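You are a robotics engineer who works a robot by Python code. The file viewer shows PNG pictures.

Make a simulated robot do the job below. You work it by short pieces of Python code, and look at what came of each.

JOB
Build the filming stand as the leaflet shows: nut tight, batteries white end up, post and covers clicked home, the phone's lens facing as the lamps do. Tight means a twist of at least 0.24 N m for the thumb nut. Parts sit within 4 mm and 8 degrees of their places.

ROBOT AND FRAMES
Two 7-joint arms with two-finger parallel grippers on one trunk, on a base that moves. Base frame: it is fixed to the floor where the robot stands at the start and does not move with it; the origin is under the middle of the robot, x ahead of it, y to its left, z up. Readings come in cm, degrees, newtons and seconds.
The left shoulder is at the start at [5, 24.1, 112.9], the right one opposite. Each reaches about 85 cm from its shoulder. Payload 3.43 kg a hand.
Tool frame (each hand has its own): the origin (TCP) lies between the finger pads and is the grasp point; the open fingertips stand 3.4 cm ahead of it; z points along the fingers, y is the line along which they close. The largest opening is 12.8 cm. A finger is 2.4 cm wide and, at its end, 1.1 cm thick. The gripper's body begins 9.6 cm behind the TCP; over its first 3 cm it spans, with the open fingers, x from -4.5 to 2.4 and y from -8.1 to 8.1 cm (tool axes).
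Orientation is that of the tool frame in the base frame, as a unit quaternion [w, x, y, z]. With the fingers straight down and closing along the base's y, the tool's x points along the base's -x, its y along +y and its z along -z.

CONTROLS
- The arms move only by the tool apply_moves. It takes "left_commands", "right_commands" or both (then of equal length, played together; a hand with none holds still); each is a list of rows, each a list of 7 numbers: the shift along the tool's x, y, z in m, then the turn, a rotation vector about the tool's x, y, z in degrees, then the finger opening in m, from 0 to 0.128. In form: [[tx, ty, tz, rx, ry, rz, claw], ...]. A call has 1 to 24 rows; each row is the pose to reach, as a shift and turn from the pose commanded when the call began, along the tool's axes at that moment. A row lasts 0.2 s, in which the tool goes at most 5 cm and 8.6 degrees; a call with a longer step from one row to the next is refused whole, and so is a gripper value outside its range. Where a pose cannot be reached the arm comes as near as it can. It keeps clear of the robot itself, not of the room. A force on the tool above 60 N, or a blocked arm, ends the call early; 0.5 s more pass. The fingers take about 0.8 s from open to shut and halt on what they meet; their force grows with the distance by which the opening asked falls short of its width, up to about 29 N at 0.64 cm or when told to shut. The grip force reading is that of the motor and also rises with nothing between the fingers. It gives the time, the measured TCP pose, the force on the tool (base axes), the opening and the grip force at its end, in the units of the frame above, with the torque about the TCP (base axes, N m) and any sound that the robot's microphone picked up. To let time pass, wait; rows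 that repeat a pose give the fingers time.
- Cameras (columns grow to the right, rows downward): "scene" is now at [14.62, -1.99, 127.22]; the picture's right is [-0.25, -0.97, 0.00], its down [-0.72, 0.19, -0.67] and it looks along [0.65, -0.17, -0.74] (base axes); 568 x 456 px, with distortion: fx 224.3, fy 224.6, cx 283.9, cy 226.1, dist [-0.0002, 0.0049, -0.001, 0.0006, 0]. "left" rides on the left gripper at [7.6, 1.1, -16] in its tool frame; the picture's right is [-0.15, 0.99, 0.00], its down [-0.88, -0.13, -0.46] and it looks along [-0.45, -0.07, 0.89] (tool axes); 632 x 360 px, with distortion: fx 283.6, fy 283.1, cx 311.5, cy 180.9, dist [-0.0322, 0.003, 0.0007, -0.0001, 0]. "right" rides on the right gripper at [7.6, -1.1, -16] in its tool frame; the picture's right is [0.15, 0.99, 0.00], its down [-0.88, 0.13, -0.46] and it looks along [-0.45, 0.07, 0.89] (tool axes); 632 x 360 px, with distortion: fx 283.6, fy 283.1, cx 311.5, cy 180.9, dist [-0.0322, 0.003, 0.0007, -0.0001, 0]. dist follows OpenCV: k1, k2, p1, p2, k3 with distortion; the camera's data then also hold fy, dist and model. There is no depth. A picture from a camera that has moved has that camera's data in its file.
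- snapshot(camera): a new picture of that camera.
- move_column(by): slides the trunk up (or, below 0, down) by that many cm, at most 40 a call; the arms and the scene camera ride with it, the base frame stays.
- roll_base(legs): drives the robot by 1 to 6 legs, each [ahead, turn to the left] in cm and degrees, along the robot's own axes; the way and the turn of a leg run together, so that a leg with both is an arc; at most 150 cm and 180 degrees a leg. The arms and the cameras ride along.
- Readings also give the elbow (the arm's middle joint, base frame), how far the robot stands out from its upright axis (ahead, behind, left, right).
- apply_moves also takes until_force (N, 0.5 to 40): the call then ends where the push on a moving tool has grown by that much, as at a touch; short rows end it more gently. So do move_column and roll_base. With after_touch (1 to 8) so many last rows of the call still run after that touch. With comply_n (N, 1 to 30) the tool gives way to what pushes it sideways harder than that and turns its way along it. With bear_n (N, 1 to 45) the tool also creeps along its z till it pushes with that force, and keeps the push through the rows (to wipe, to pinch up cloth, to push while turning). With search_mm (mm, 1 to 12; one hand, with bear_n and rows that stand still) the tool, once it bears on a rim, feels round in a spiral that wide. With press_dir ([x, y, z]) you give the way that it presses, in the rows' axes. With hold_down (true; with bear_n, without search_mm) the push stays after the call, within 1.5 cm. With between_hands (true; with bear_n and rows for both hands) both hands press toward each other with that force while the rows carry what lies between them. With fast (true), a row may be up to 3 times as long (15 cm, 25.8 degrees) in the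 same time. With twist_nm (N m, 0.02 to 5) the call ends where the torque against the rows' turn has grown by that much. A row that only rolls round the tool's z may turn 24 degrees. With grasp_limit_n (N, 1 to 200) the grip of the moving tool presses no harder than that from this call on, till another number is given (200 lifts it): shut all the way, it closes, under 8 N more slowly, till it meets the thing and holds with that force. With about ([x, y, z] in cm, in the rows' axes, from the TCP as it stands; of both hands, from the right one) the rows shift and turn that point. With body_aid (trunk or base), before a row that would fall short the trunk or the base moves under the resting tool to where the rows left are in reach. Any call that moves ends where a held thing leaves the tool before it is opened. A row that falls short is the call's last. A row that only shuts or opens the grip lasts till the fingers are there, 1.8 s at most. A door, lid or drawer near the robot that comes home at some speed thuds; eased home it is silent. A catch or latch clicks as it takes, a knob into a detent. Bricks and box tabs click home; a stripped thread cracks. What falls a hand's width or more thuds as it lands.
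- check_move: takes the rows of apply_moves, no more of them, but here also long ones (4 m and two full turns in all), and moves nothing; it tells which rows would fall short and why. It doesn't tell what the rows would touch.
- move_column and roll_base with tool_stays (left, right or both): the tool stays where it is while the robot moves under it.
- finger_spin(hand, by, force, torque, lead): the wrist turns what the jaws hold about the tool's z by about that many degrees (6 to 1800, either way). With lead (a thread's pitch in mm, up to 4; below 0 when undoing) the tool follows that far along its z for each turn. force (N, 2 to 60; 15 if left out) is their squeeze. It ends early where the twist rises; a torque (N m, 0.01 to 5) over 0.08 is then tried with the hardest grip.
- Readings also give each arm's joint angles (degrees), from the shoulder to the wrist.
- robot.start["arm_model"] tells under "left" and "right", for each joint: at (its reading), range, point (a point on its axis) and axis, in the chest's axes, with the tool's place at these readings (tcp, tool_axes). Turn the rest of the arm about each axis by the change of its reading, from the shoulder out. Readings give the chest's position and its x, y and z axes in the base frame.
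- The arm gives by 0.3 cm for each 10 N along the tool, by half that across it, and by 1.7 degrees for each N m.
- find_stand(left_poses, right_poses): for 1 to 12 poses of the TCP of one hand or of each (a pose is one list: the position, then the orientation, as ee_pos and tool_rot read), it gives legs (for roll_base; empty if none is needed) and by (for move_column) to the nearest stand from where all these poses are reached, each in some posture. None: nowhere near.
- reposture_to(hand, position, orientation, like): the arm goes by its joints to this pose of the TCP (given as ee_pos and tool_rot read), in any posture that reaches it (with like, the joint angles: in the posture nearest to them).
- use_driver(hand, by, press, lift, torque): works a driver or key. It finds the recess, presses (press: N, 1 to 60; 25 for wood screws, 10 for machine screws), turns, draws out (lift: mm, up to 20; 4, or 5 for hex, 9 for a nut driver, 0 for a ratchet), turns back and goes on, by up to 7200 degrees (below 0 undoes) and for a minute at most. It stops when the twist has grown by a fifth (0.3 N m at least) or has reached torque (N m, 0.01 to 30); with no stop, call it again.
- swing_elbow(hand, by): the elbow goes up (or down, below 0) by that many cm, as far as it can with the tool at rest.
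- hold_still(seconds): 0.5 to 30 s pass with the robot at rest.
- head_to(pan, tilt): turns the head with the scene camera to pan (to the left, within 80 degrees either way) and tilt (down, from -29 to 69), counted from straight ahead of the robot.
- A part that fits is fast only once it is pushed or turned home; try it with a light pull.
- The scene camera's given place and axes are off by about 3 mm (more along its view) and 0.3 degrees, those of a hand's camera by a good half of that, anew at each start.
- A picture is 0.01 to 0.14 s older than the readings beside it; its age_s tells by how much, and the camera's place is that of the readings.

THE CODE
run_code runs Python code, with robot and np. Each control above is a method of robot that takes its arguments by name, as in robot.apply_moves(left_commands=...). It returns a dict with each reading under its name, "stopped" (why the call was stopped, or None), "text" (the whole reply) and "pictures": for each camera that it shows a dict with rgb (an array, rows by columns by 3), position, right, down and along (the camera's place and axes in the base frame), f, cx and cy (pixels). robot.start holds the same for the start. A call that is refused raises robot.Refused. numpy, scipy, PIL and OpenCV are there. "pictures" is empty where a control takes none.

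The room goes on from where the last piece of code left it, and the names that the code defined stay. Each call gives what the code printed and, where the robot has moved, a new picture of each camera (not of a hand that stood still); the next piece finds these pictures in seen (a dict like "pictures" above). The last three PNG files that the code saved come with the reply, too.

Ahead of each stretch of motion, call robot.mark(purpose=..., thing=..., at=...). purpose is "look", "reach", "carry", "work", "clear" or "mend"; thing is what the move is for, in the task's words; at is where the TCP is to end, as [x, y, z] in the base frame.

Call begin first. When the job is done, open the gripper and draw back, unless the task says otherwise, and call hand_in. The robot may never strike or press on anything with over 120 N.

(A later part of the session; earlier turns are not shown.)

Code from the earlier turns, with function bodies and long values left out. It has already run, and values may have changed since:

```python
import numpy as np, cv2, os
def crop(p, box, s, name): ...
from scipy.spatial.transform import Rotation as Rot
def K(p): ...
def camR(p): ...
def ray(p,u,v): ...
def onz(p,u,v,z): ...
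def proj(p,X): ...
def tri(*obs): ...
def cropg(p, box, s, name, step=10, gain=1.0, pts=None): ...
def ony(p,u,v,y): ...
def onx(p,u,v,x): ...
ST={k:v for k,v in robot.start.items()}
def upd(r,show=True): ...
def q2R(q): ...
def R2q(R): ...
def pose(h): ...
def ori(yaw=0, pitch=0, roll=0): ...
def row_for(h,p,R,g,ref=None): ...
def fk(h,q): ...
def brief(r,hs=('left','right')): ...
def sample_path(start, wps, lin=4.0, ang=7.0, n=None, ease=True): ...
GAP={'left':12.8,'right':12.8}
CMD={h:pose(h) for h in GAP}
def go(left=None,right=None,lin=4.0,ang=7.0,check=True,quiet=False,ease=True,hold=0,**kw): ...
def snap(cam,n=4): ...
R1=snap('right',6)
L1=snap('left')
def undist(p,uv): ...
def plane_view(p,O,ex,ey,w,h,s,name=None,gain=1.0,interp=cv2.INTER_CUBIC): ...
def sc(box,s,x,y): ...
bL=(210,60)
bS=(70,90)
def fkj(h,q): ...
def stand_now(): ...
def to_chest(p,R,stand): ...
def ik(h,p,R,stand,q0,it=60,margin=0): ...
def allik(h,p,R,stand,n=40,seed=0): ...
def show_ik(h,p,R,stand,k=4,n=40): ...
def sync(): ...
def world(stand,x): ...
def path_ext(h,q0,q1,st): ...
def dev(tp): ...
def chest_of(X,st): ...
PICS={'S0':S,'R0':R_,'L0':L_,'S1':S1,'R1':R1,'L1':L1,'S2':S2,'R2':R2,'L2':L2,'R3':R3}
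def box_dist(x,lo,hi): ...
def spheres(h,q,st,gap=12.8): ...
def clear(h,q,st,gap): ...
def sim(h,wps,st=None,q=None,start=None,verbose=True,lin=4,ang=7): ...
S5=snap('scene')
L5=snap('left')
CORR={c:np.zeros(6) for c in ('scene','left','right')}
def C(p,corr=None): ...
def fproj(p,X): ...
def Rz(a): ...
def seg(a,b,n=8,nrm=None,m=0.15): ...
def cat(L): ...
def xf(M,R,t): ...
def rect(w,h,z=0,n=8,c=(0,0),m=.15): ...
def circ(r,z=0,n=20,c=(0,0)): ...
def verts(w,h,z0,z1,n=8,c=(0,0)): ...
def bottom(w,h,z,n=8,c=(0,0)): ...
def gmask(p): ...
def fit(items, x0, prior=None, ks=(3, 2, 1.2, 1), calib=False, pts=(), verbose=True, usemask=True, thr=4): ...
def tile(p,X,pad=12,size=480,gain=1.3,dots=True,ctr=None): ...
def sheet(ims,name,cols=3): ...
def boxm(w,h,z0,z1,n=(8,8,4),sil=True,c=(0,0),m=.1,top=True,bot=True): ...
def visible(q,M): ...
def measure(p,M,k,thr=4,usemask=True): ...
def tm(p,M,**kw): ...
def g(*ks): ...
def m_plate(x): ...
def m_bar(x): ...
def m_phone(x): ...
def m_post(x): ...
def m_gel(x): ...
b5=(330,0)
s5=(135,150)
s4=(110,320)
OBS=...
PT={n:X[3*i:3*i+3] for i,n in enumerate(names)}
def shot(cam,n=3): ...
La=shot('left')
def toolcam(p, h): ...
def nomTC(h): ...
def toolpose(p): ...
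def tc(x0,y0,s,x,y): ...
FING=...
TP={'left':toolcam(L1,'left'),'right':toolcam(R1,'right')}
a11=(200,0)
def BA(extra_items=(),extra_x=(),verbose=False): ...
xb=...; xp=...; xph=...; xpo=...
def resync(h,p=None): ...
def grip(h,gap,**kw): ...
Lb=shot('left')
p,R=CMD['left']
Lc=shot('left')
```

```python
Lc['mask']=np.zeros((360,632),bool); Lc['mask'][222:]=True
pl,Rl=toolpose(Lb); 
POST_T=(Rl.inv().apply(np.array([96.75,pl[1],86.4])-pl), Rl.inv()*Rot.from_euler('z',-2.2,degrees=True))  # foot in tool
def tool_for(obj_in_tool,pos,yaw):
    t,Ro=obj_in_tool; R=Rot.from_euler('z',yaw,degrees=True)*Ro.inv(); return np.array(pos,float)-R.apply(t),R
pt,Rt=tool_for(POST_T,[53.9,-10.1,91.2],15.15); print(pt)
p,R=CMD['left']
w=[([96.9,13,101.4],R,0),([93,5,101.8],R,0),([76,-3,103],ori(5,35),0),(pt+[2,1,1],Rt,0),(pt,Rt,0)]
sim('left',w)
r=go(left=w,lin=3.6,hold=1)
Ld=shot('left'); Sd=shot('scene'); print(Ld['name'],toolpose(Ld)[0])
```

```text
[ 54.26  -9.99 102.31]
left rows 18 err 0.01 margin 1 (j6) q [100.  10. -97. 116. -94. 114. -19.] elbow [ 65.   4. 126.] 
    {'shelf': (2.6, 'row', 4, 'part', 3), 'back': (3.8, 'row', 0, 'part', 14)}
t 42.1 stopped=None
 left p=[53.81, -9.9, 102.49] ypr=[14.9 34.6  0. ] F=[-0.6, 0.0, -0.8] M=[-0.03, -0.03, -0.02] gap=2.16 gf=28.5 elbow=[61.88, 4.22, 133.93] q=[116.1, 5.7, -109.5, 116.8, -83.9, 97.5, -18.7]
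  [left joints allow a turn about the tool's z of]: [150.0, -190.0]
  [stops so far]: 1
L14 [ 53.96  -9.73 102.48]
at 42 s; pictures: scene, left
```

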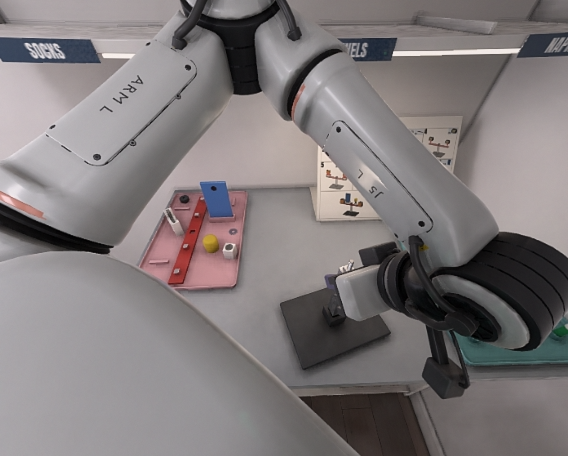

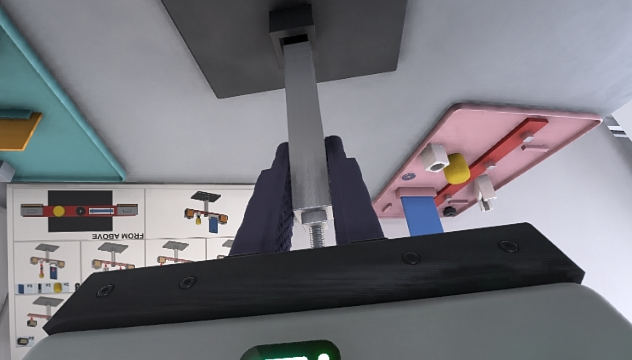

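```python
Ld['mask']=np.zeros((360,632),bool); Ld['mask'][222:]=True
def m_postfull(x): # foot x,y,z, yaw, tilt about x, tilt about y, len, w
    w=x[7]/2
    M=cat([seg((-w,-w,0),(-w,-w,x[6]),16,m=.04),seg((-w,w,0),(-w,w,x[6]),16,m=.04),seg((-w,-w,0),(-w,w,0),5,m=.2),seg((-w,-w,x[6]),(-w,w,x[6]),5,m=.2)])
    return xf(M,Rz(x[3])@Rot.from_euler('xy',x[4:6],degrees=True).as_matrix(),x[:3])
Lb['mask']=Ld['mask']
def m_postB(x):
    M=m_postfull(x); k=M[0][:,2]>89.5; return tuple(a[k] for a in M)
pl,Rl=toolpose(Ld); foot=pl+Rl.apply(POST_T[0]); print(foot)
xq=fit([(m_postfull,[Ld])],[*foot,15,0,0,14,2.2],prior=[.15,.15,.1,.5,1,1,.1,.02],ks=(3,2,1))
def m_sock(x): # x,y,z,yaw,outer,inner
    o=x[4]/2;i=x[5]/2
    return xf(cat([seg((-o,-o,0),(-o,o,0),6),seg((-o,-o,0),(o,-o,0),5),seg((-o,o,0),(o,o,0),5),seg((-i,-i,0),(-i,i,0),6,m=.2),seg((-o,-o,0),(-o,-o,-3),5),seg((-o,o,0),(-o,o,-3),5),seg((-o,-o,-3.15),(-o,o,-3.15),5)]),Rz(x[3]),x[:3])
xs=fit([(m_sock,[Ld])],[53.92,-10.1,90.16,15.16,3.7,2.25],prior=[.1,.1,.08,.2,.3,.1],ks=(2,1.5,1),thr=2)
u=fproj(C(Ld),np.r_[m_sock(xs)[0],m_postfull(xq)[0]])
cropg(Ld,(255,0,335,80),12,'a.png',gain=1.8,pts=u)
cropg(Sd,(310,280,360,335),16,'b.png',gain=1.8,pts=fproj(C(Sd),np.r_[m_sock(xs)[0][:22],m_postfull(xq)[0]]))
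```

```text
[53.59 -9.87 91.37]
x  [53.63 -9.79 91.37 15.06  0.01  0.54 13.98  2.2 ] 
sd [0.06 0.02 0.07 0.49 0.13 0.59 0.08 0.02]
L14:41/0.42
x  [ 53.93 -10.    90.14  15.12   3.59   2.31] 
sd [0.05 0.01 0.07 0.19 0.02 0.05]
L14:36/0.45
at 42 s; pictures: a.png, b.png
```

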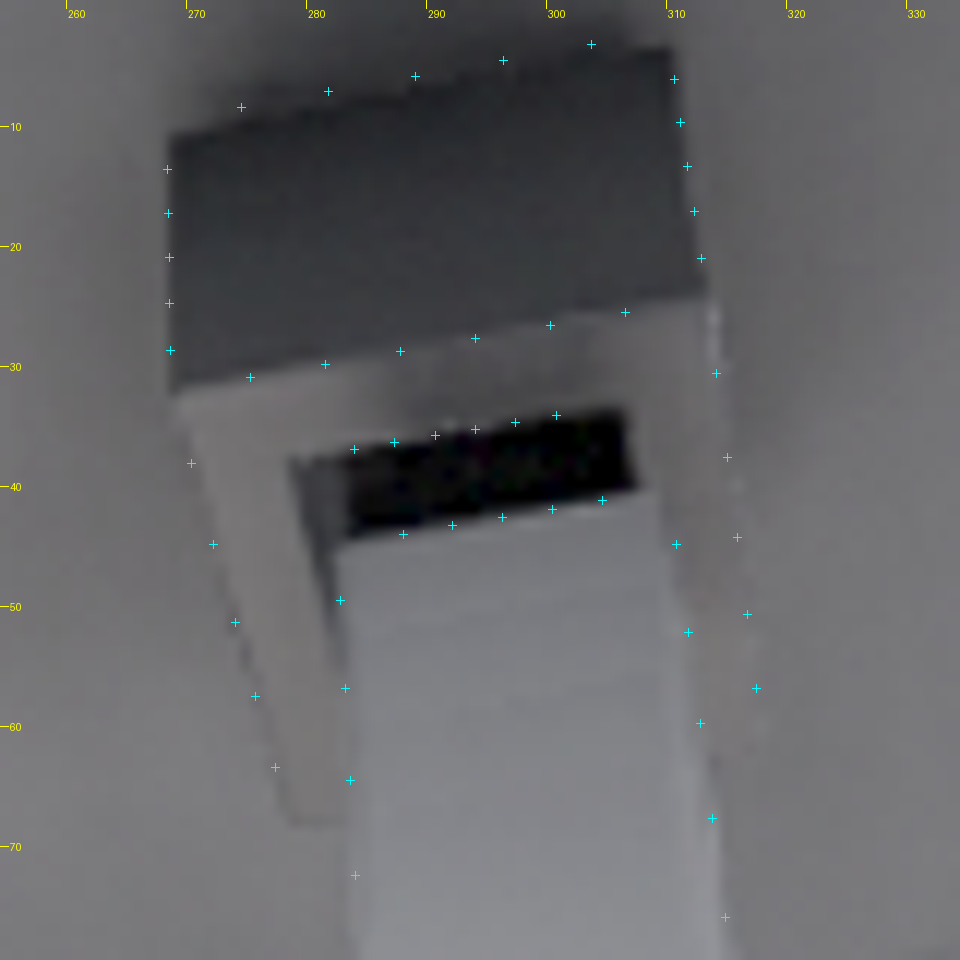

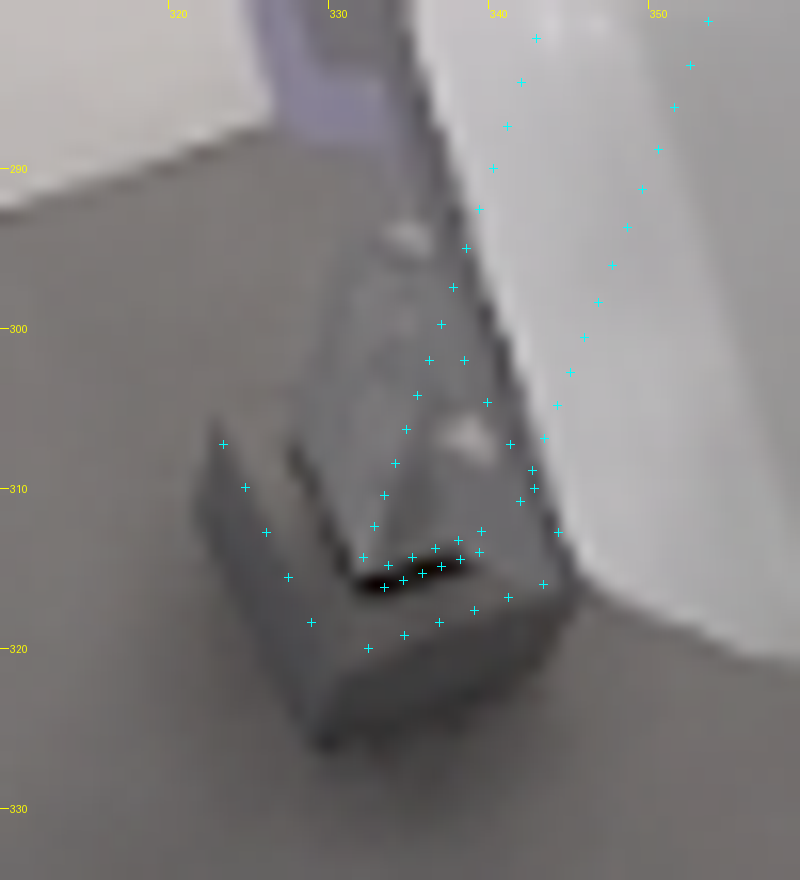

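```python
def nudge(h,d=(0,0,0),yaw=0,about=None,gap=None,lin=1.0,hold=1,rot=None,**kw):
    p,R=CMD[h]; D=Rot.from_euler('z',yaw,degrees=True) if rot is None else rot
    c=p if about is None else np.array(about,float)
    return go(**{h:(c+D.apply(p-c)+np.array(d,float),D*R,GAP[h] if gap is None else gap)},lin=lin,hold=hold,check=False,**kw)
POST_T=(Rl.inv().apply(xq[:3]-pl),Rl.inv()*Rot.from_euler('z',xq[3],degrees=True))
r=nudge('left',(0.30,-0.20,-1.0),lin=.6)
Le=shot('left'); Le['mask']=Ld['mask']; pl,Rl=toolpose(Le); foot=pl+Rl.apply(POST_T[0]); print('foot',foot)
xs=fit([(m_sock,[Le])],xs,prior=[.1,.1,.02,.2,.01,.02],ks=(2,1.5,1),thr=2)
xq2=np.r_[foot,xq[3:]]
cropg(Le,(255,0,335,80),12,'a.png',gain=1.8,pts=fproj(C(Le),np.r_[m_sock(xs)[0],m_postfull(xq2)[0]]))
```

```text
t 43.0 stopped=None
 left p=[53.95, -10.06, 101.52] ypr=[14.6 34.9  0.2] F=[0.0, 1.1, -0.3] M=[0.02, 0.0, 0.0] gap=2.16 gf=29.1 elbow=[61.83, 3.96, 133.37] q=[114.9, 5.1, -110.7, 115.9, -85.2, 96.9, -18.8]
  [left joints allow a turn about the tool's z of]: [150.0, -190.0]
  [stops so far]: 1
foot [ 53.92 -10.12  90.34]
x  [ 53.97 -10.04  90.14  15.1    3.6    2.3 ] 
sd [0.02 0.01 0.02 0.19 0.01 0.02]
L16:37/0.45
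at 43 s; pictures: scene, left, a.png
```

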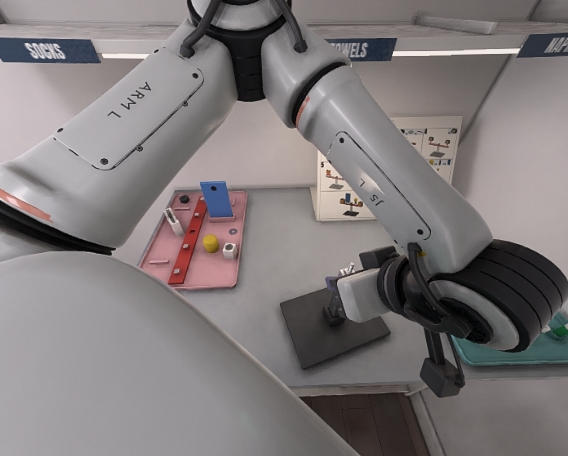

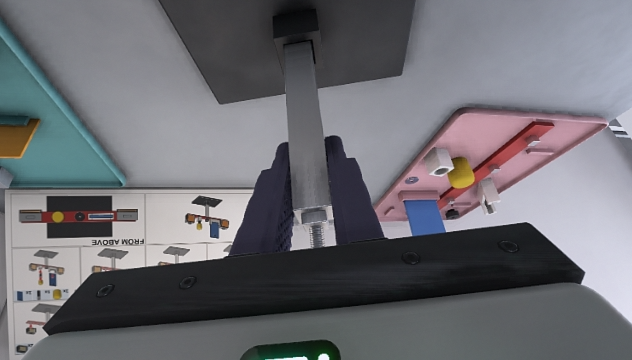

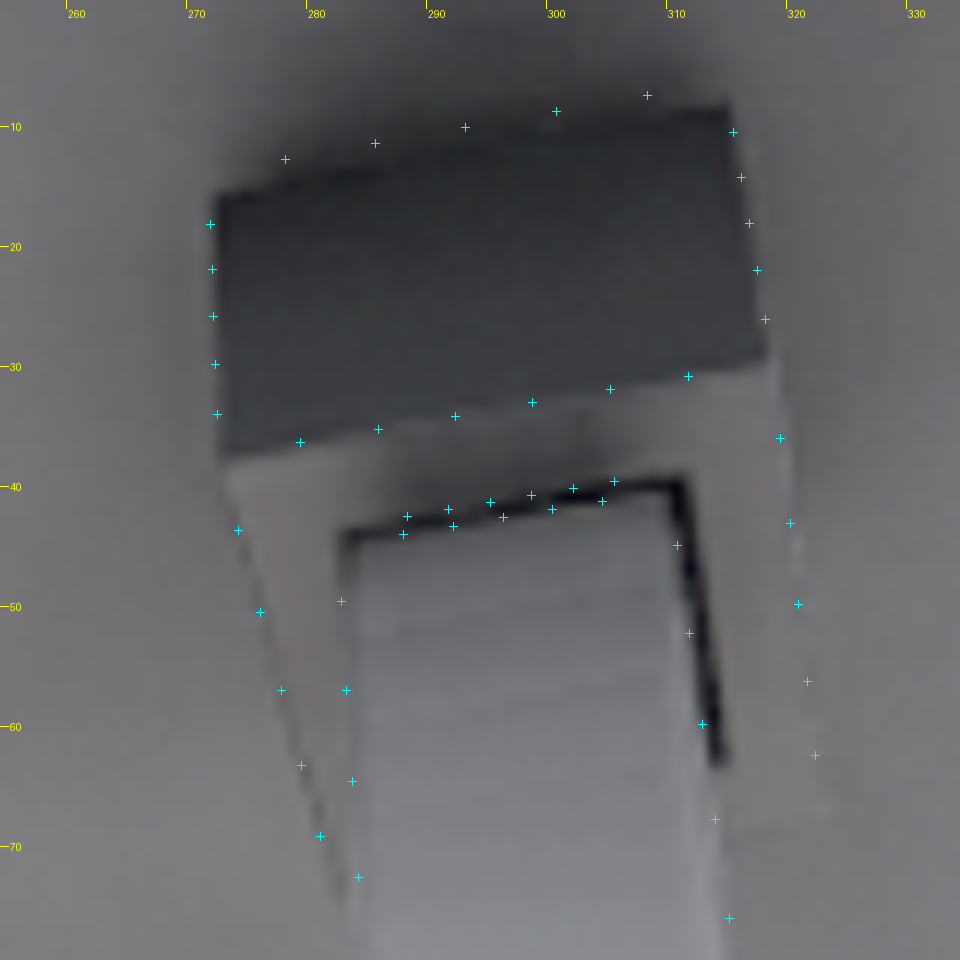

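```python
robot.mark(purpose='work',thing='post',at=[54.2,-10,98])
p,R=CMD['left']
r=go(left=[(p+[.03,.06,-.05],R,0),(p+[.03,.06,-3.6],R,0)],lin=.35,check=False,ease=False,until_force=6)
Lf=shot('left'); pl,Rl=toolpose(Lf); print('foot',pl+Rl.apply(POST_T[0]))
cropg(Lf,(255,0,345,110),9,'a.png',gain=1.8)
```

```text
t 45.7 stopped=stopped in row 11 (left hand): the force on the tool changed by as much as was asked; the commanded pose now lies on the row's line, as far along as the tool got
 left p=[54.0, -10.1, 98.61] ypr=[14.8 34.6  0.1] F=[-1.5, 0.2, -2.6] M=[0.01, 0.03, 0.0] gap=2.16 gf=29.1 elbow=[62.31, 2.52, 131.73] q=[111.8, 3.9, -113.6, 115.9, -88.6, 94.8, -16.5]
  [left joints allow a turn about the tool's z of]: [150.0, -190.0]
  [heard]: snap
  [stops so far]: 1
  [stopped in row 11 (left hand)]: the force on the tool changed by as much as was asked; the commanded pose now lies on the row's line, as far along as the tool got
foot [ 53.8  -10.13  87.53]
at 46 s; pictures: scene, left, a.png
```

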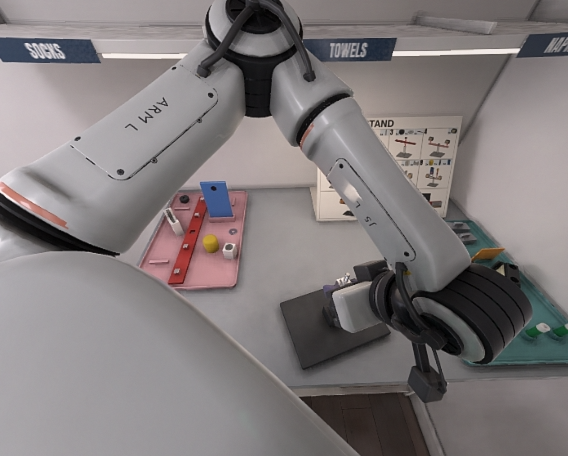

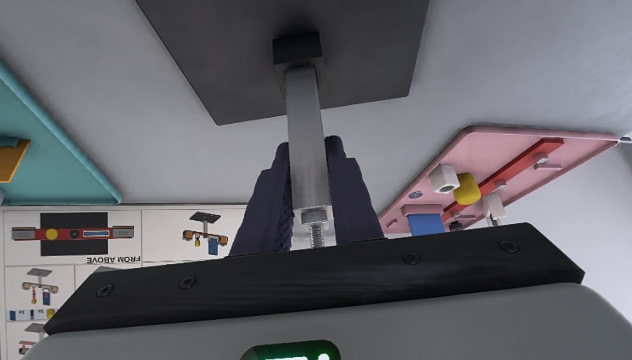

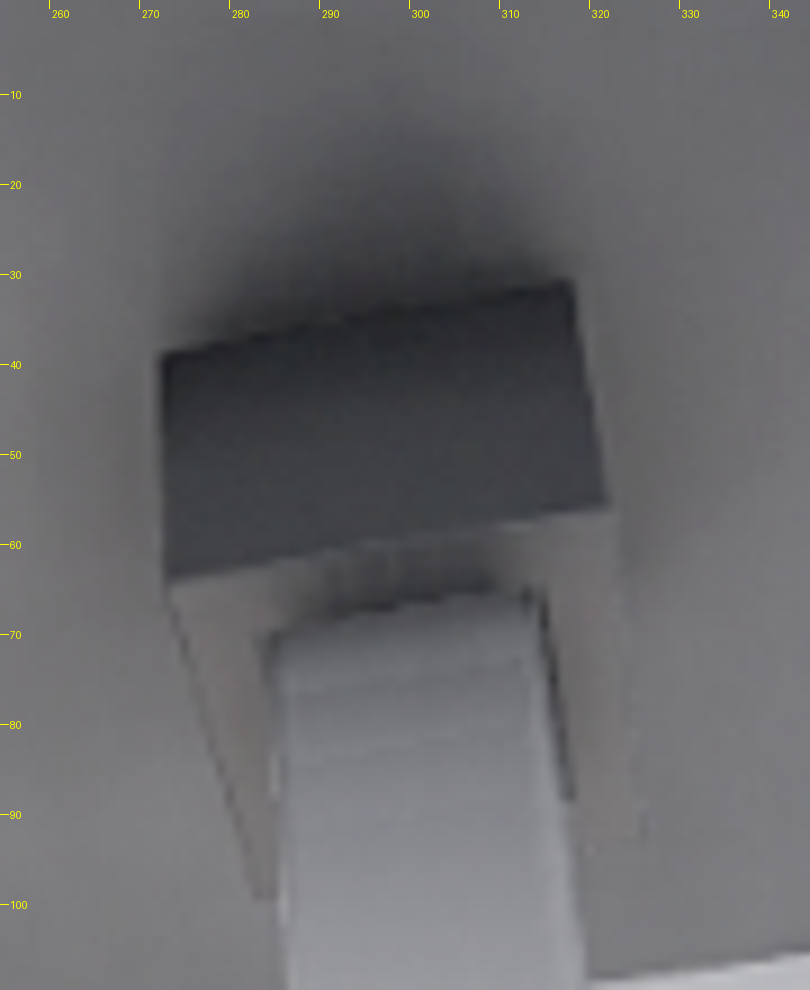

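```python
def press(h,dz,force,lin=.15,d=(0,0),hold=0,**kw):
    p,R=CMD[h]
    return go(**{h:(p+[d[0],d[1],dz],R,GAP[h])},lin=lin,check=False,ease=False,until_force=force,hold=hold,**kw)
r=press('left',-1.2,18)
z1=ST['left_ee_pos'][2]
r=press('left',+1.0,8+max(0,ST['left_contact_force'][2]),lin=.12)
Lg=shot('left'); pl,Rl=toolpose(Lg); print('foot',pl+Rl.apply(POST_T[0]))
```

```text
t 47.8 stopped=stopped in row 8 (left hand): the force on the tool changed by as much as was asked; the commanded pose now lies on the row's line, as far along as the tool got
 left p=[54.0, -10.1, 98.61] ypr=[14.9 34.6  0. ] F=[-3.6, -0.2, -0.1] M=[-0.02, 0.07, 0.01] gap=2.16 gf=29.0 elbow=[62.36, 2.79, 131.66] q=[111.7, 4.0, -113.5, 115.9, -88.7, 94.8, -16.5]
  [left joints allow a turn about the tool's z of]: [150.0, -190.0]
  [stops so far]: 1
  [stopped in row 8 (left hand)]: the force on the tool changed by as much as was asked; the commanded pose now lies on the row's line, as far along as the tool got
t 49.3 stopped=stopped in row 5 (left hand): the force on the tool changed by as much as was asked; the commanded pose now lies on the row's line, as far along as the tool got
 left p=[54.0, -10.1, 98.61] ypr=[14.8 34.6  0.1] F=[-2.5, 0.5, 0.1] M=[0.0, 0.06, 0.05] gap=2.16 gf=29.4 elbow=[62.36, 2.79, 131.66] q=[111.6, 4.0, -113.5, 115.9, -88.7, 94.9, -16.5]
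  [left joints allow a turn about the tool's z of]: [150.0, -190.0]
  [stops so far]: 1
  [stopped in row 5 (left hand)]: the force on the tool changed by as much as was asked; the commanded pose now lies on the row's line, as far along as the tool got
foot [ 53.8  -10.14  87.52]
at 49 s; pictures: scene
```

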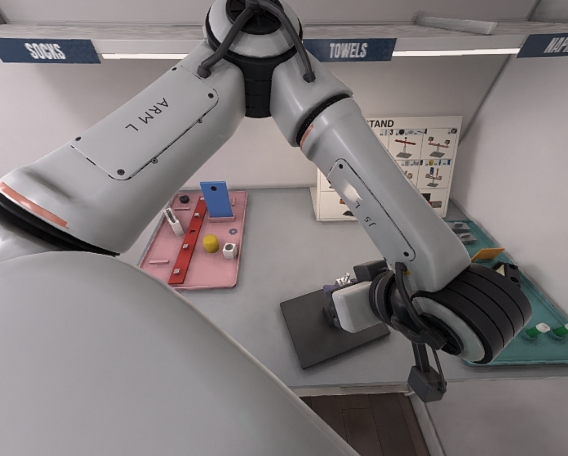

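```python
resync('left',Lg); p,R=CMD['left']
robot.mark(purpose='clear',thing='post',at=[52,-10.6,109])
r=grip('left',5)
robot.mark(purpose='reach',thing='crossbar',at=[82,26.3,90])
w=[(p+[-1.5,-.4,5],R,5),(p+[-1.5,0,10.5],ori(14,30),5),([64,8,109],ori(8,22),5),([75,23,102],ori(0,12),5),([81.8,26.3,96.5],ori(-1.87,0),4.8)]
sim('left',w)
r=go(left=w,hold=1)
Lh=shot('left'); Sh=shot('scene'); print(Lh['name'],toolpose(Lh)[0])
```

```text
t 50.1 stopped=None
 left p=[54.22, -10.1, 98.45] ypr=[14.8 34.8  0.1] F=[0.9, 0.4, -0.1] M=[0.01, -0.02, -0.02] gap=4.95 gf=0.1 elbow=[62.54, 3.1, 131.92] q=[111.7, 4.1, -113.6, 115.6, -88.9, 94.9, -16.9]
  [left_mean force]: [-2.5, 1.16, -0.44]
  [right_mean force]: [0.14, 0.02, 0.0]
  [left joints allow a turn about the tool's z of]: [150.0, -190.0]
  [stops so far]: 1
left rows 20 err 0.02 margin 1 (j4) q [ 119.   99. -117.  101.  -94.   92. -136.] elbow [ 59.  46. 119.] 
    {'shelf': (2.6, 'row', 17, 'part', 4)}
t 55.3 stopped=None
 left p=[81.6, 26.26, 96.31] ypr=[-1.8  0.  -0.2] F=[-0.4, 1.2, -0.9] M=[-0.02, 0.0, 0.0] gap=6.27 gf=0.0 elbow=[59.36, 46.4, 118.84] q=[118.4, 98.9, -116.5, 101.9, -93.6, 92.3, -135.9]
  [left joints allow a turn about the tool's z of]: [30.0, -300.0]
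  [stops so far]: 1
L19 [81.72 26.28 96.27]
at 55 s; pictures: scene, left
```

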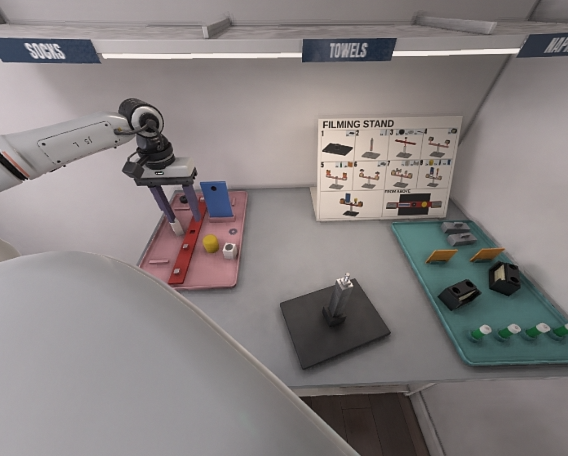

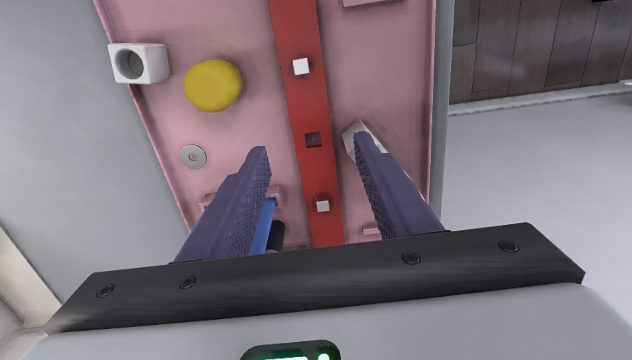

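```python
_sp=sample_path
def sample_path(start,wps,lin=4.0,ang=7.0,n=None,ease=True):
    out=_sp(start,wps,lin,ang,n,ease); G=np.array([start[2]]+[w[2] for w in wps]); res=[]; last=start[2]
    for p,R,gp in out:   # no opening steps under 0.5 cm
        if abs(gp-last)>1e-6:
            cand=[x for x in G[1:] if abs(x-gp)<0.6 and abs(x-last)>1e-6]
            if cand: last=min(cand,key=lambda x:abs(x-gp))
            elif abs(gp-last)>=0.6: last=gp
        res.append((p,R,float(last)))
    res[-1]=(res[-1][0],res[-1][1],float(G[-1]))
    return res
def m_bar2(x): # centre x,y,ztop,yaw,width,hole,pegsize,peg height,peg offset
    return xf(cat([seg((-16,s*x[4]/2,0),(16,s*x[4]/2,0),30,m=.02) for s in (-1,1)]+[rect(x[5],x[5],0,4,m=.2)]+[rect(x[6],x[6],x[7],3,c=(s*x[8],0),m=.25) for s in (-1,1)]),Rz(x[3]),x[:3])
xb2=fit([(m_bar2,[Lh,L1,L5])],[82.44,26.29,87.09,-1.87,3.6,1.45,1.2,1.15,6.6],ks=(2,1.5,1))
cropg(Lh,(90,20,400,250),4,'a.png',gain=1.2,pts=fproj(C(Lh),m_bar2(xb2)[0]))
print('cradle',[tri((C(L5),*sc(b5,4,*a)),(C(S5),*sc(s5,8,*b))) for a,b in [((942,186),(352,567)),((1046,157),(296,590)),((856,398),(283,461)),((947,350),(232,487))]])
print(onz(C(L5),*sc(b5,4,838,70),86.45),onz(C(L5),*sc(b5,4,935,38),86.45),onz(C(Lh),341,137,86.45))
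```

```text
x  [82.55 26.29 87.07 -1.72  3.61  1.49  1.18  1.21  6.59] 
sd [0.02 0.01 0.02 0.06 0.02 0.03 0.02 0.03 0.02]
L19:83/0.42 L1:100/0.19 L5:47/0.32
cradle [(array([82.69, 28.97, 91.43]), [0.15, 0.15]), (array([81.5 , 30.59, 91.61]), [0.09, 0.09]), (array([89.3 , 33.4 , 91.28]), [0.01, 0.01]), (array([87.41, 34.62, 91.41]), [0.21, 0.21])]
[82.77 28.83 86.45] [81.62 30.76 86.45] [83.04 28.98 86.45]
at 55 s; pictures: a.png
```

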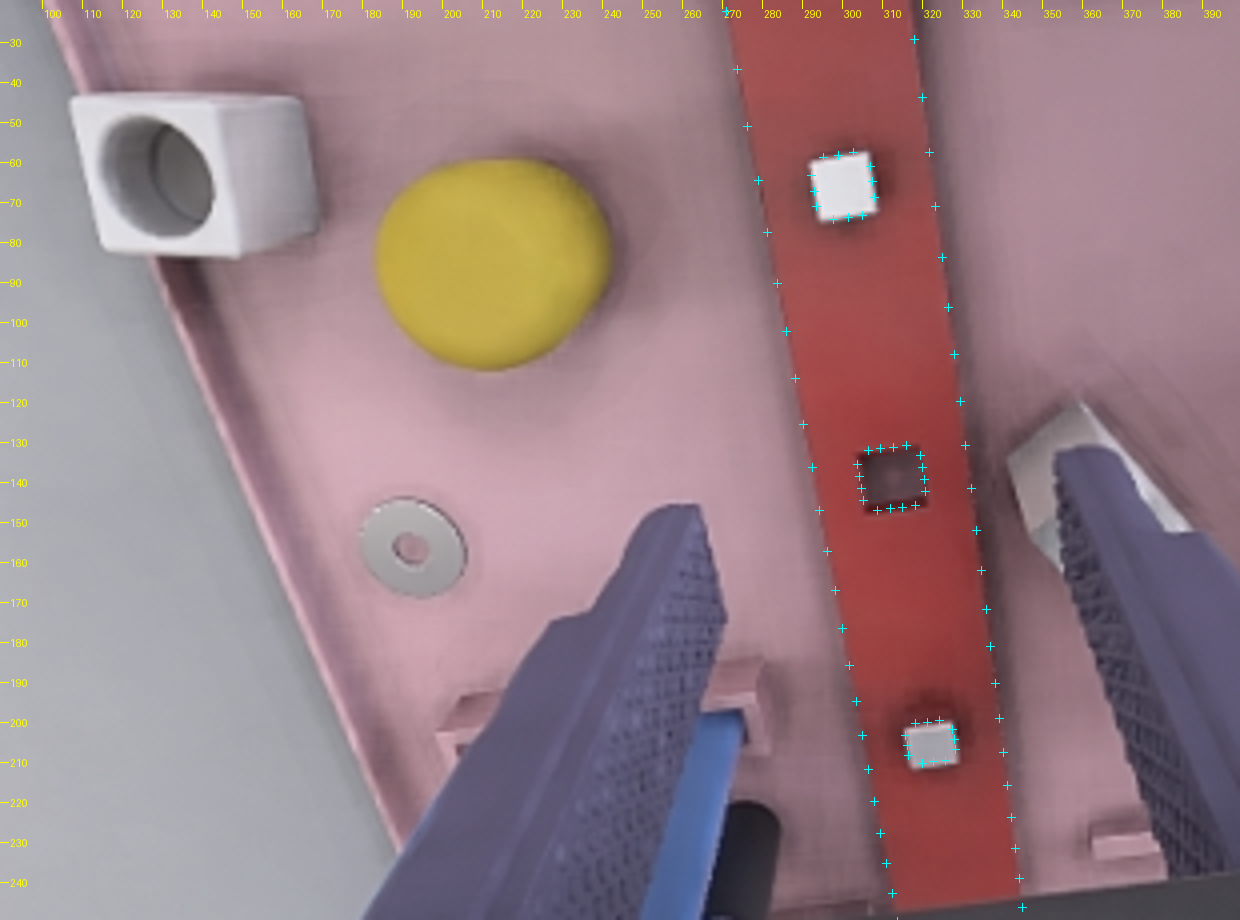

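```python
resync('left',Lh); GAP['left']=6.27
gx=79.5; gy=xb2[1]+(gx-xb2[0])*np.tan(np.radians(xb2[3])); Rg=ori(-1.75,0)
r=go(left=[([gx+.3,gy,94.5],Rg,4.8),([gx,gy,91],Rg,4.8)],lin=1.8,quiet=True)
r=press('left',-1.6,2.5,lin=.25)
Li=shot('left'); print(Li['name'],toolpose(Li)[0],gy)
```

```text
t 59.0 stopped=stopped in row 7 (left hand): the force on the tool changed by as much as was asked; the commanded pose now lies on the row's line, as far along as the tool got
 left p=[79.45, 26.44, 89.81] ypr=[-1.3  0.1  0.1] F=[0.0, 0.9, 0.7] M=[-0.02, -0.02, -0.02] gap=4.77 gf=0.1 elbow=[58.11, 47.51, 117.76] q=[115.7, 101.2, -125.5, 105.5, -97.7, 81.6, -132.9]
  [left joints allow a turn about the tool's z of]: [30.0, -300.0]
  [stops so far]: 1
  [stopped in row 7 (left hand)]: the force on the tool changed by as much as was asked; the commanded pose now lies on the row's line, as far along as the tool got
L21 [79.62 26.36 89.75] 26.384316821951753
at 59 s; pictures: scene, left
```

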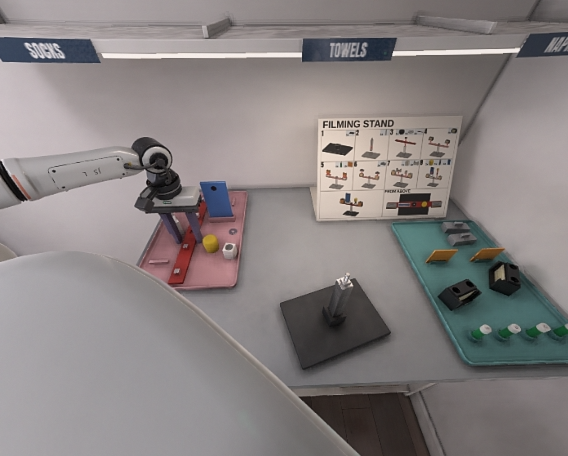

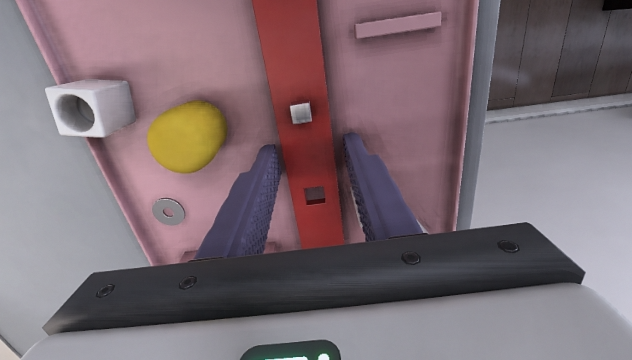

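```python
CMD['left']=toolpose(Li); p,R=CMD['left']
r=go(left=(p+[0,0,.05],R,0),hold=4,check=False)
robot.mark(purpose='carry',thing='crossbar',at=[54.7,-13,104.2])
r=go(left=(p+[0,0,7],R,0),lin=2,hold=1)
Lj=shot('left'); Sj=shot('scene'); print(Lj['name'],toolpose(Lj)[0])
```

```text
t 60.5 stopped=None
 left p=[79.62, 26.54, 89.84] ypr=[-1.4  0.1  0.1] F=[-0.3, 0.1, 1.9] M=[-0.01, -0.04, -0.09] gap=3.55 gf=28.4 elbow=[58.4, 47.22, 118.11] q=[115.7, 101.1, -125.5, 105.3, -97.6, 81.5, -133.1]
  [left_mean force]: [0.07, 0.28, 0.39]
  [right_mean force]: [0.25, 0.06, 0.27]
  [left joints allow a turn about the tool's z of]: [40.0, -300.0]
  [stops so far]: 1
t 61.9 stopped=None
 left p=[79.43, 26.6, 96.93] ypr=[-1.3 -0.   0.2] F=[0.8, 0.7, -2.9] M=[-0.01, 0.09, 0.01] gap=3.55 gf=29.7 elbow=[57.97, 47.53, 118.1] q=[117.5, 102.3, -113.9, 107.4, -94.6, 94.7, -133.2]
  [left joints allow a turn about the tool's z of]: [30.0, -300.0]
  [stops so far]: 1
L22 [79.42 26.62 96.58]
at 62 s; pictures: scene, left
```

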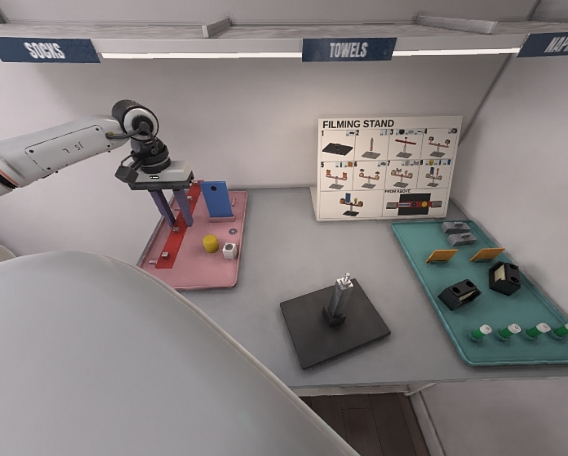

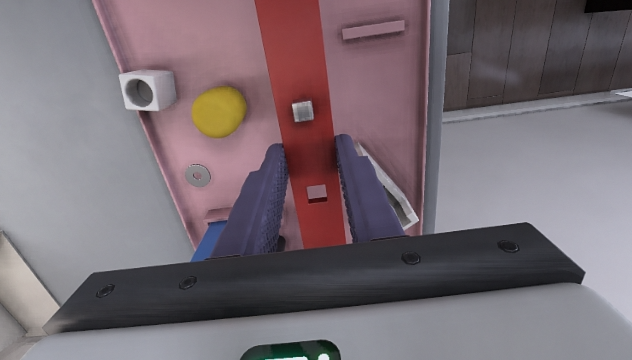

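```python
def Rxyz(yaw,rx,ry): return Rz(yaw)@Rot.from_euler('xy',[rx,ry],degrees=True).as_matrix()
BARM=cat([seg((-16.5,s*1.8,0),(16.5,s*1.8,0),40,m=.02) for s in (-1,1)]+[rect(1.49,1.49,0,4,m=.2)]+[rect(1.2,1.2,1.2,3,c=(s*o,0),m=.25) for s in (-1,1) for o in (6.6,14.8)]+[seg((s*17,-1.8,0),(s*17,1.8,0),4) for s in (-1,1)])
def m_bar3(x): return xf(BARM,Rxyz(*x[3:6]),x[:3])
pl,Rl=toolpose(Lj)
xb3=fit([(m_bar3,[Lj,Sj])],[pl[0]+2.93,pl[1]-.08,pl[2]-2.75,-1.5,0,0],prior=[.3,.3,.15,1,1,2],ks=(3,2,1))
BAR_T=(Rl.inv().apply(xb3[:3]-pl),Rl.inv()*Rot.from_matrix(Rxyz(*xb3[3:6]))); print(BAR_T[0])
def m_posttop(x): # x,y,z shoulder,yaw
    return xf(cat([boxm(2.2,2.2,-10,0,(0,0,12),sil=False,top=False,bot=False,m=.05),rect(2.2,2.2,0,4,m=.2)]),Rz(x[3]),x[:3])
xt=fit([(m_posttop,[Sj])],[53.97,-10.04,101.5,15.1],prior=[.2,.2,.05,.5],ks=(2,1))
sheet([tm(Lj,m_bar3(xb3),size=600,ctr=xb3[:3]+np.array([[-8,0,0],[3,0,0]])),tm(Sj,m_bar3(xb3),size=600),tm(Sj,m_posttop(xt),size=600)],'a.png')
```

```text
x  [82.36 26.59 93.99 -1.58  0.15  0.01] 
sd [0.02 0.01 0.03 0.07 0.56 0.17]
L22:59/0.29 S23:109/0.64
[-2.95  0.03  2.59]
x  [ 53.69 -10.04 101.48  15.18] 
sd [0.05 0.03 0.05 0.46]
S23:46/0.32
at 62 s; pictures: a.png
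```

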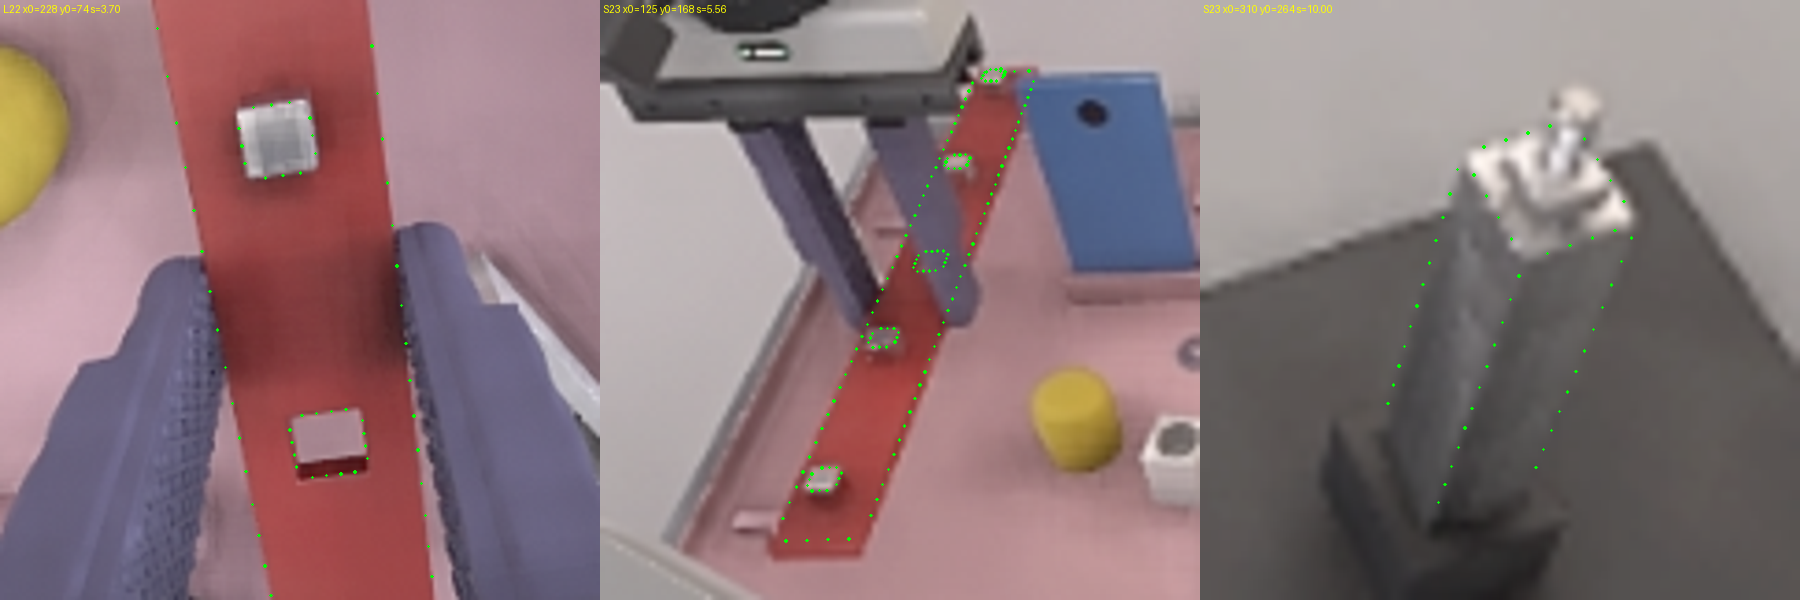

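```python
CMD['left']=(pl+[0,0,.2],Rl)
PC=np.array([53.9,-10.07]); YB=15.15
pt,Rt=tool_for(BAR_T,[*PC,105.6],YB-90); print(pt)
w=[([70,27,98],ori(-2,0),0),([64,25,104],ori(-6,0),0),([60,14,109.5],ori(-35,0),0),(pt+[.6,2,1],ori(-71,0),0),(pt,Rt,0)]
sim('left',w)
r=go(left=w,lin=3.6,hold=1)
Lk=shot('left'); pl,Rl=toolpose(Lk); print(Lk['name'],pl+Rl.apply(BAR_T[0]))
cropg(Lk,(280,160,360,240),10,'a.png',gain=1.3,pts=fproj(C(Lk),[[*PC,103.95],[*PC,102.05]]))
```

```text
[ 53.09  -7.24 108.2 ]
left rows 18 err 0.03 margin 1 (j6) q [ 112.   36.  -92.  121.  -69.   90. -128.] elbow [ 70.  18. 131.] 
    {'shelf': (3.8, 'row', 15, 'part', 0)}
t 66.2 stopped=None
 left p=[52.89, -7.28, 108.25] ypr=[-75.   -0.    0.3] F=[-0.1, 0.4, -2.7] M=[0.06, -0.02, -0.02] gap=3.55 gf=29.4 elbow=[70.21, 16.89, 128.84] q=[107.0, 35.0, -86.4, 120.5, -71.2, 94.6, -126.4]
  [left joints allow a turn about the tool's z of]: [50.0, -340.0]
  [stops so far]: 1
L24 [ 53.87 -10.14 105.48]
at 66 s; pictures: scene, left, a.png
```

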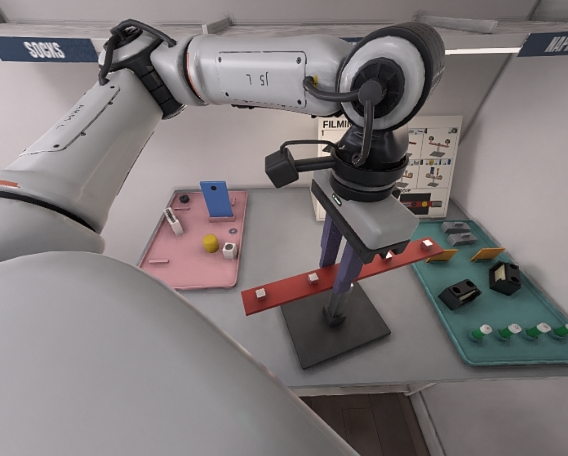

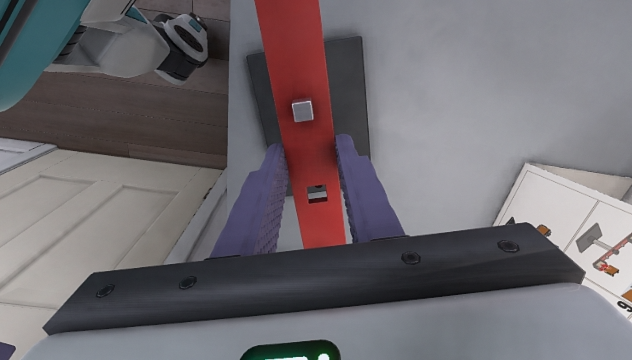

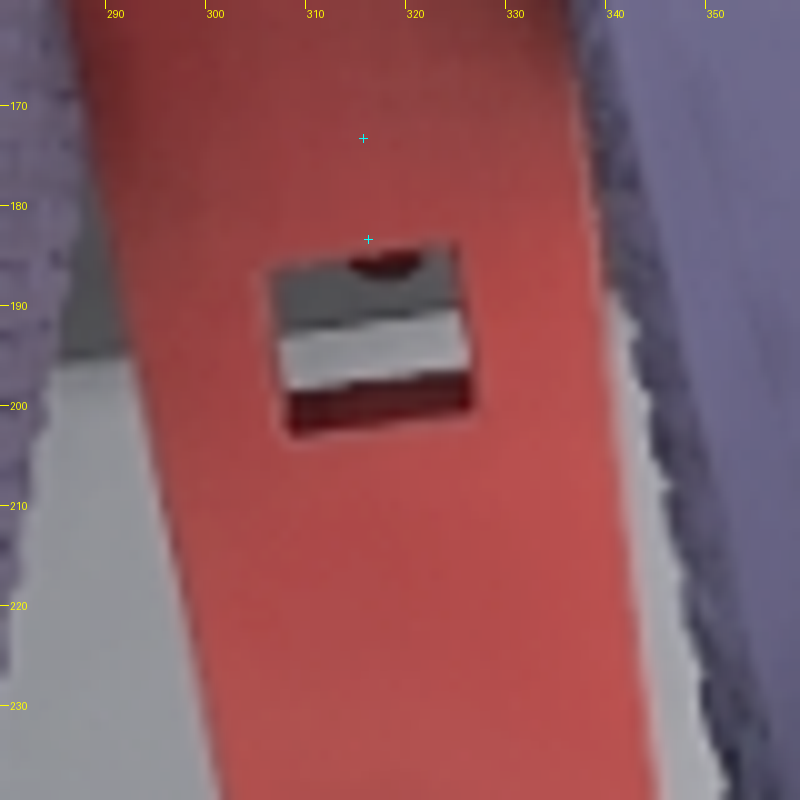

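```python
robot.mark(purpose='work',thing='crossbar',at=[53.2,-7.2,104.8])
r=press('left',-2.55,3,lin=.45,d=(.13,.08))
Ll=shot('left'); pl,Rl=toolpose(Ll); print(Ll['name'],pl+Rl.apply(BAR_T[0]))
cropg(Ll,(290,170,345,225),16,'a.png',gain=1.3,pts=fproj(C(Ll),np.r_[[[54.0,-10.04,103.95]],xf(rect(1.4,1.4,0,3,m=0),Rz(YB),[54.0,-10.04,102.05])[0]]))
```

```text
t 67.9 stopped=None
 left p=[52.97, -7.15, 105.7] ypr=[-75.   -0.2   0.3] F=[0.2, -0.3, -3.8] M=[0.07, 0.0, 0.04] gap=3.55 gf=28.8 elbow=[70.11, 17.29, 127.33] q=[104.2, 35.6, -88.3, 122.1, -74.9, 92.6, -126.0]
  [left joints allow a turn about the tool's z of]: [50.0, -330.0]
  [stops so far]: 1
L25 [ 53.94 -10.09 102.88]
at 68 s; pictures: scene, left, a.png
```

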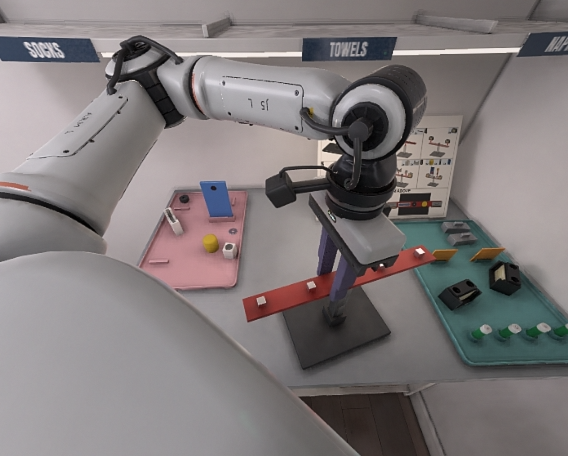

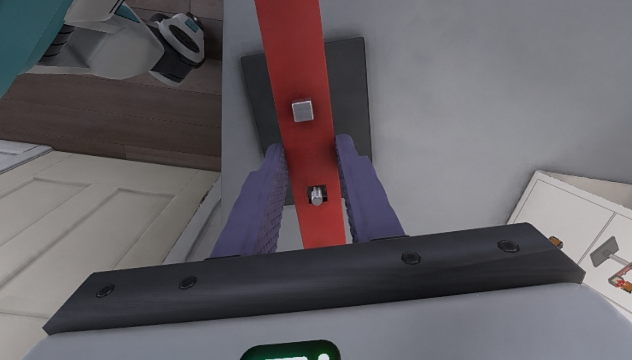

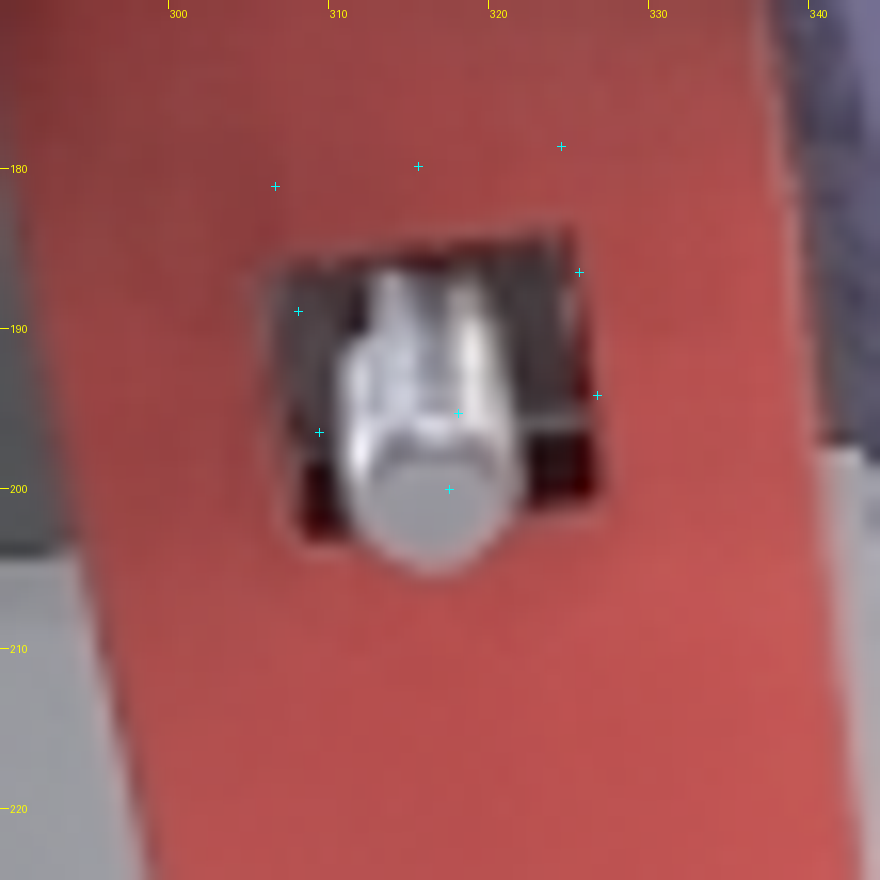

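```python
p,R=CMD['left']
r=go(left=[(p+[.01,-.06,-.08],R,0),(p+[.01,-.06,-1.4],R,0)],lin=.15,check=False,ease=False,until_force=5)
Lm=shot('left'); pl,Rl=toolpose(Lm); print(Lm['name'],pl+Rl.apply(BAR_T[0]))
cropg(Lm,(290,170,345,225),16,'a.png',gain=1.3)
```

```text
t 70.1 stopped=stopped in row 9 (left hand): the force on the tool changed by as much as was asked; the commanded pose now lies on the row's line, as far along as the tool got
 left p=[52.97, -7.26, 104.95] ypr=[-74.8  -0.    0.3] F=[0.1, -0.4, -2.2] M=[0.05, 0.01, -0.02] gap=3.55 gf=28.4 elbow=[70.24, 17.19, 126.89] q=[103.3, 35.7, -88.8, 122.6, -76.2, 92.0, -125.6]
  [left joints allow a turn about the tool's z of]: [50.0, -330.0]
  [stops so far]: 1
  [stopped in row 9 (left hand)]: the force on the tool changed by as much as was asked; the commanded pose now lies on the row's line, as far along as the tool got
L26 [ 53.89 -10.06 102.17]
at 70 s; pictures: scene, left, a.png
```

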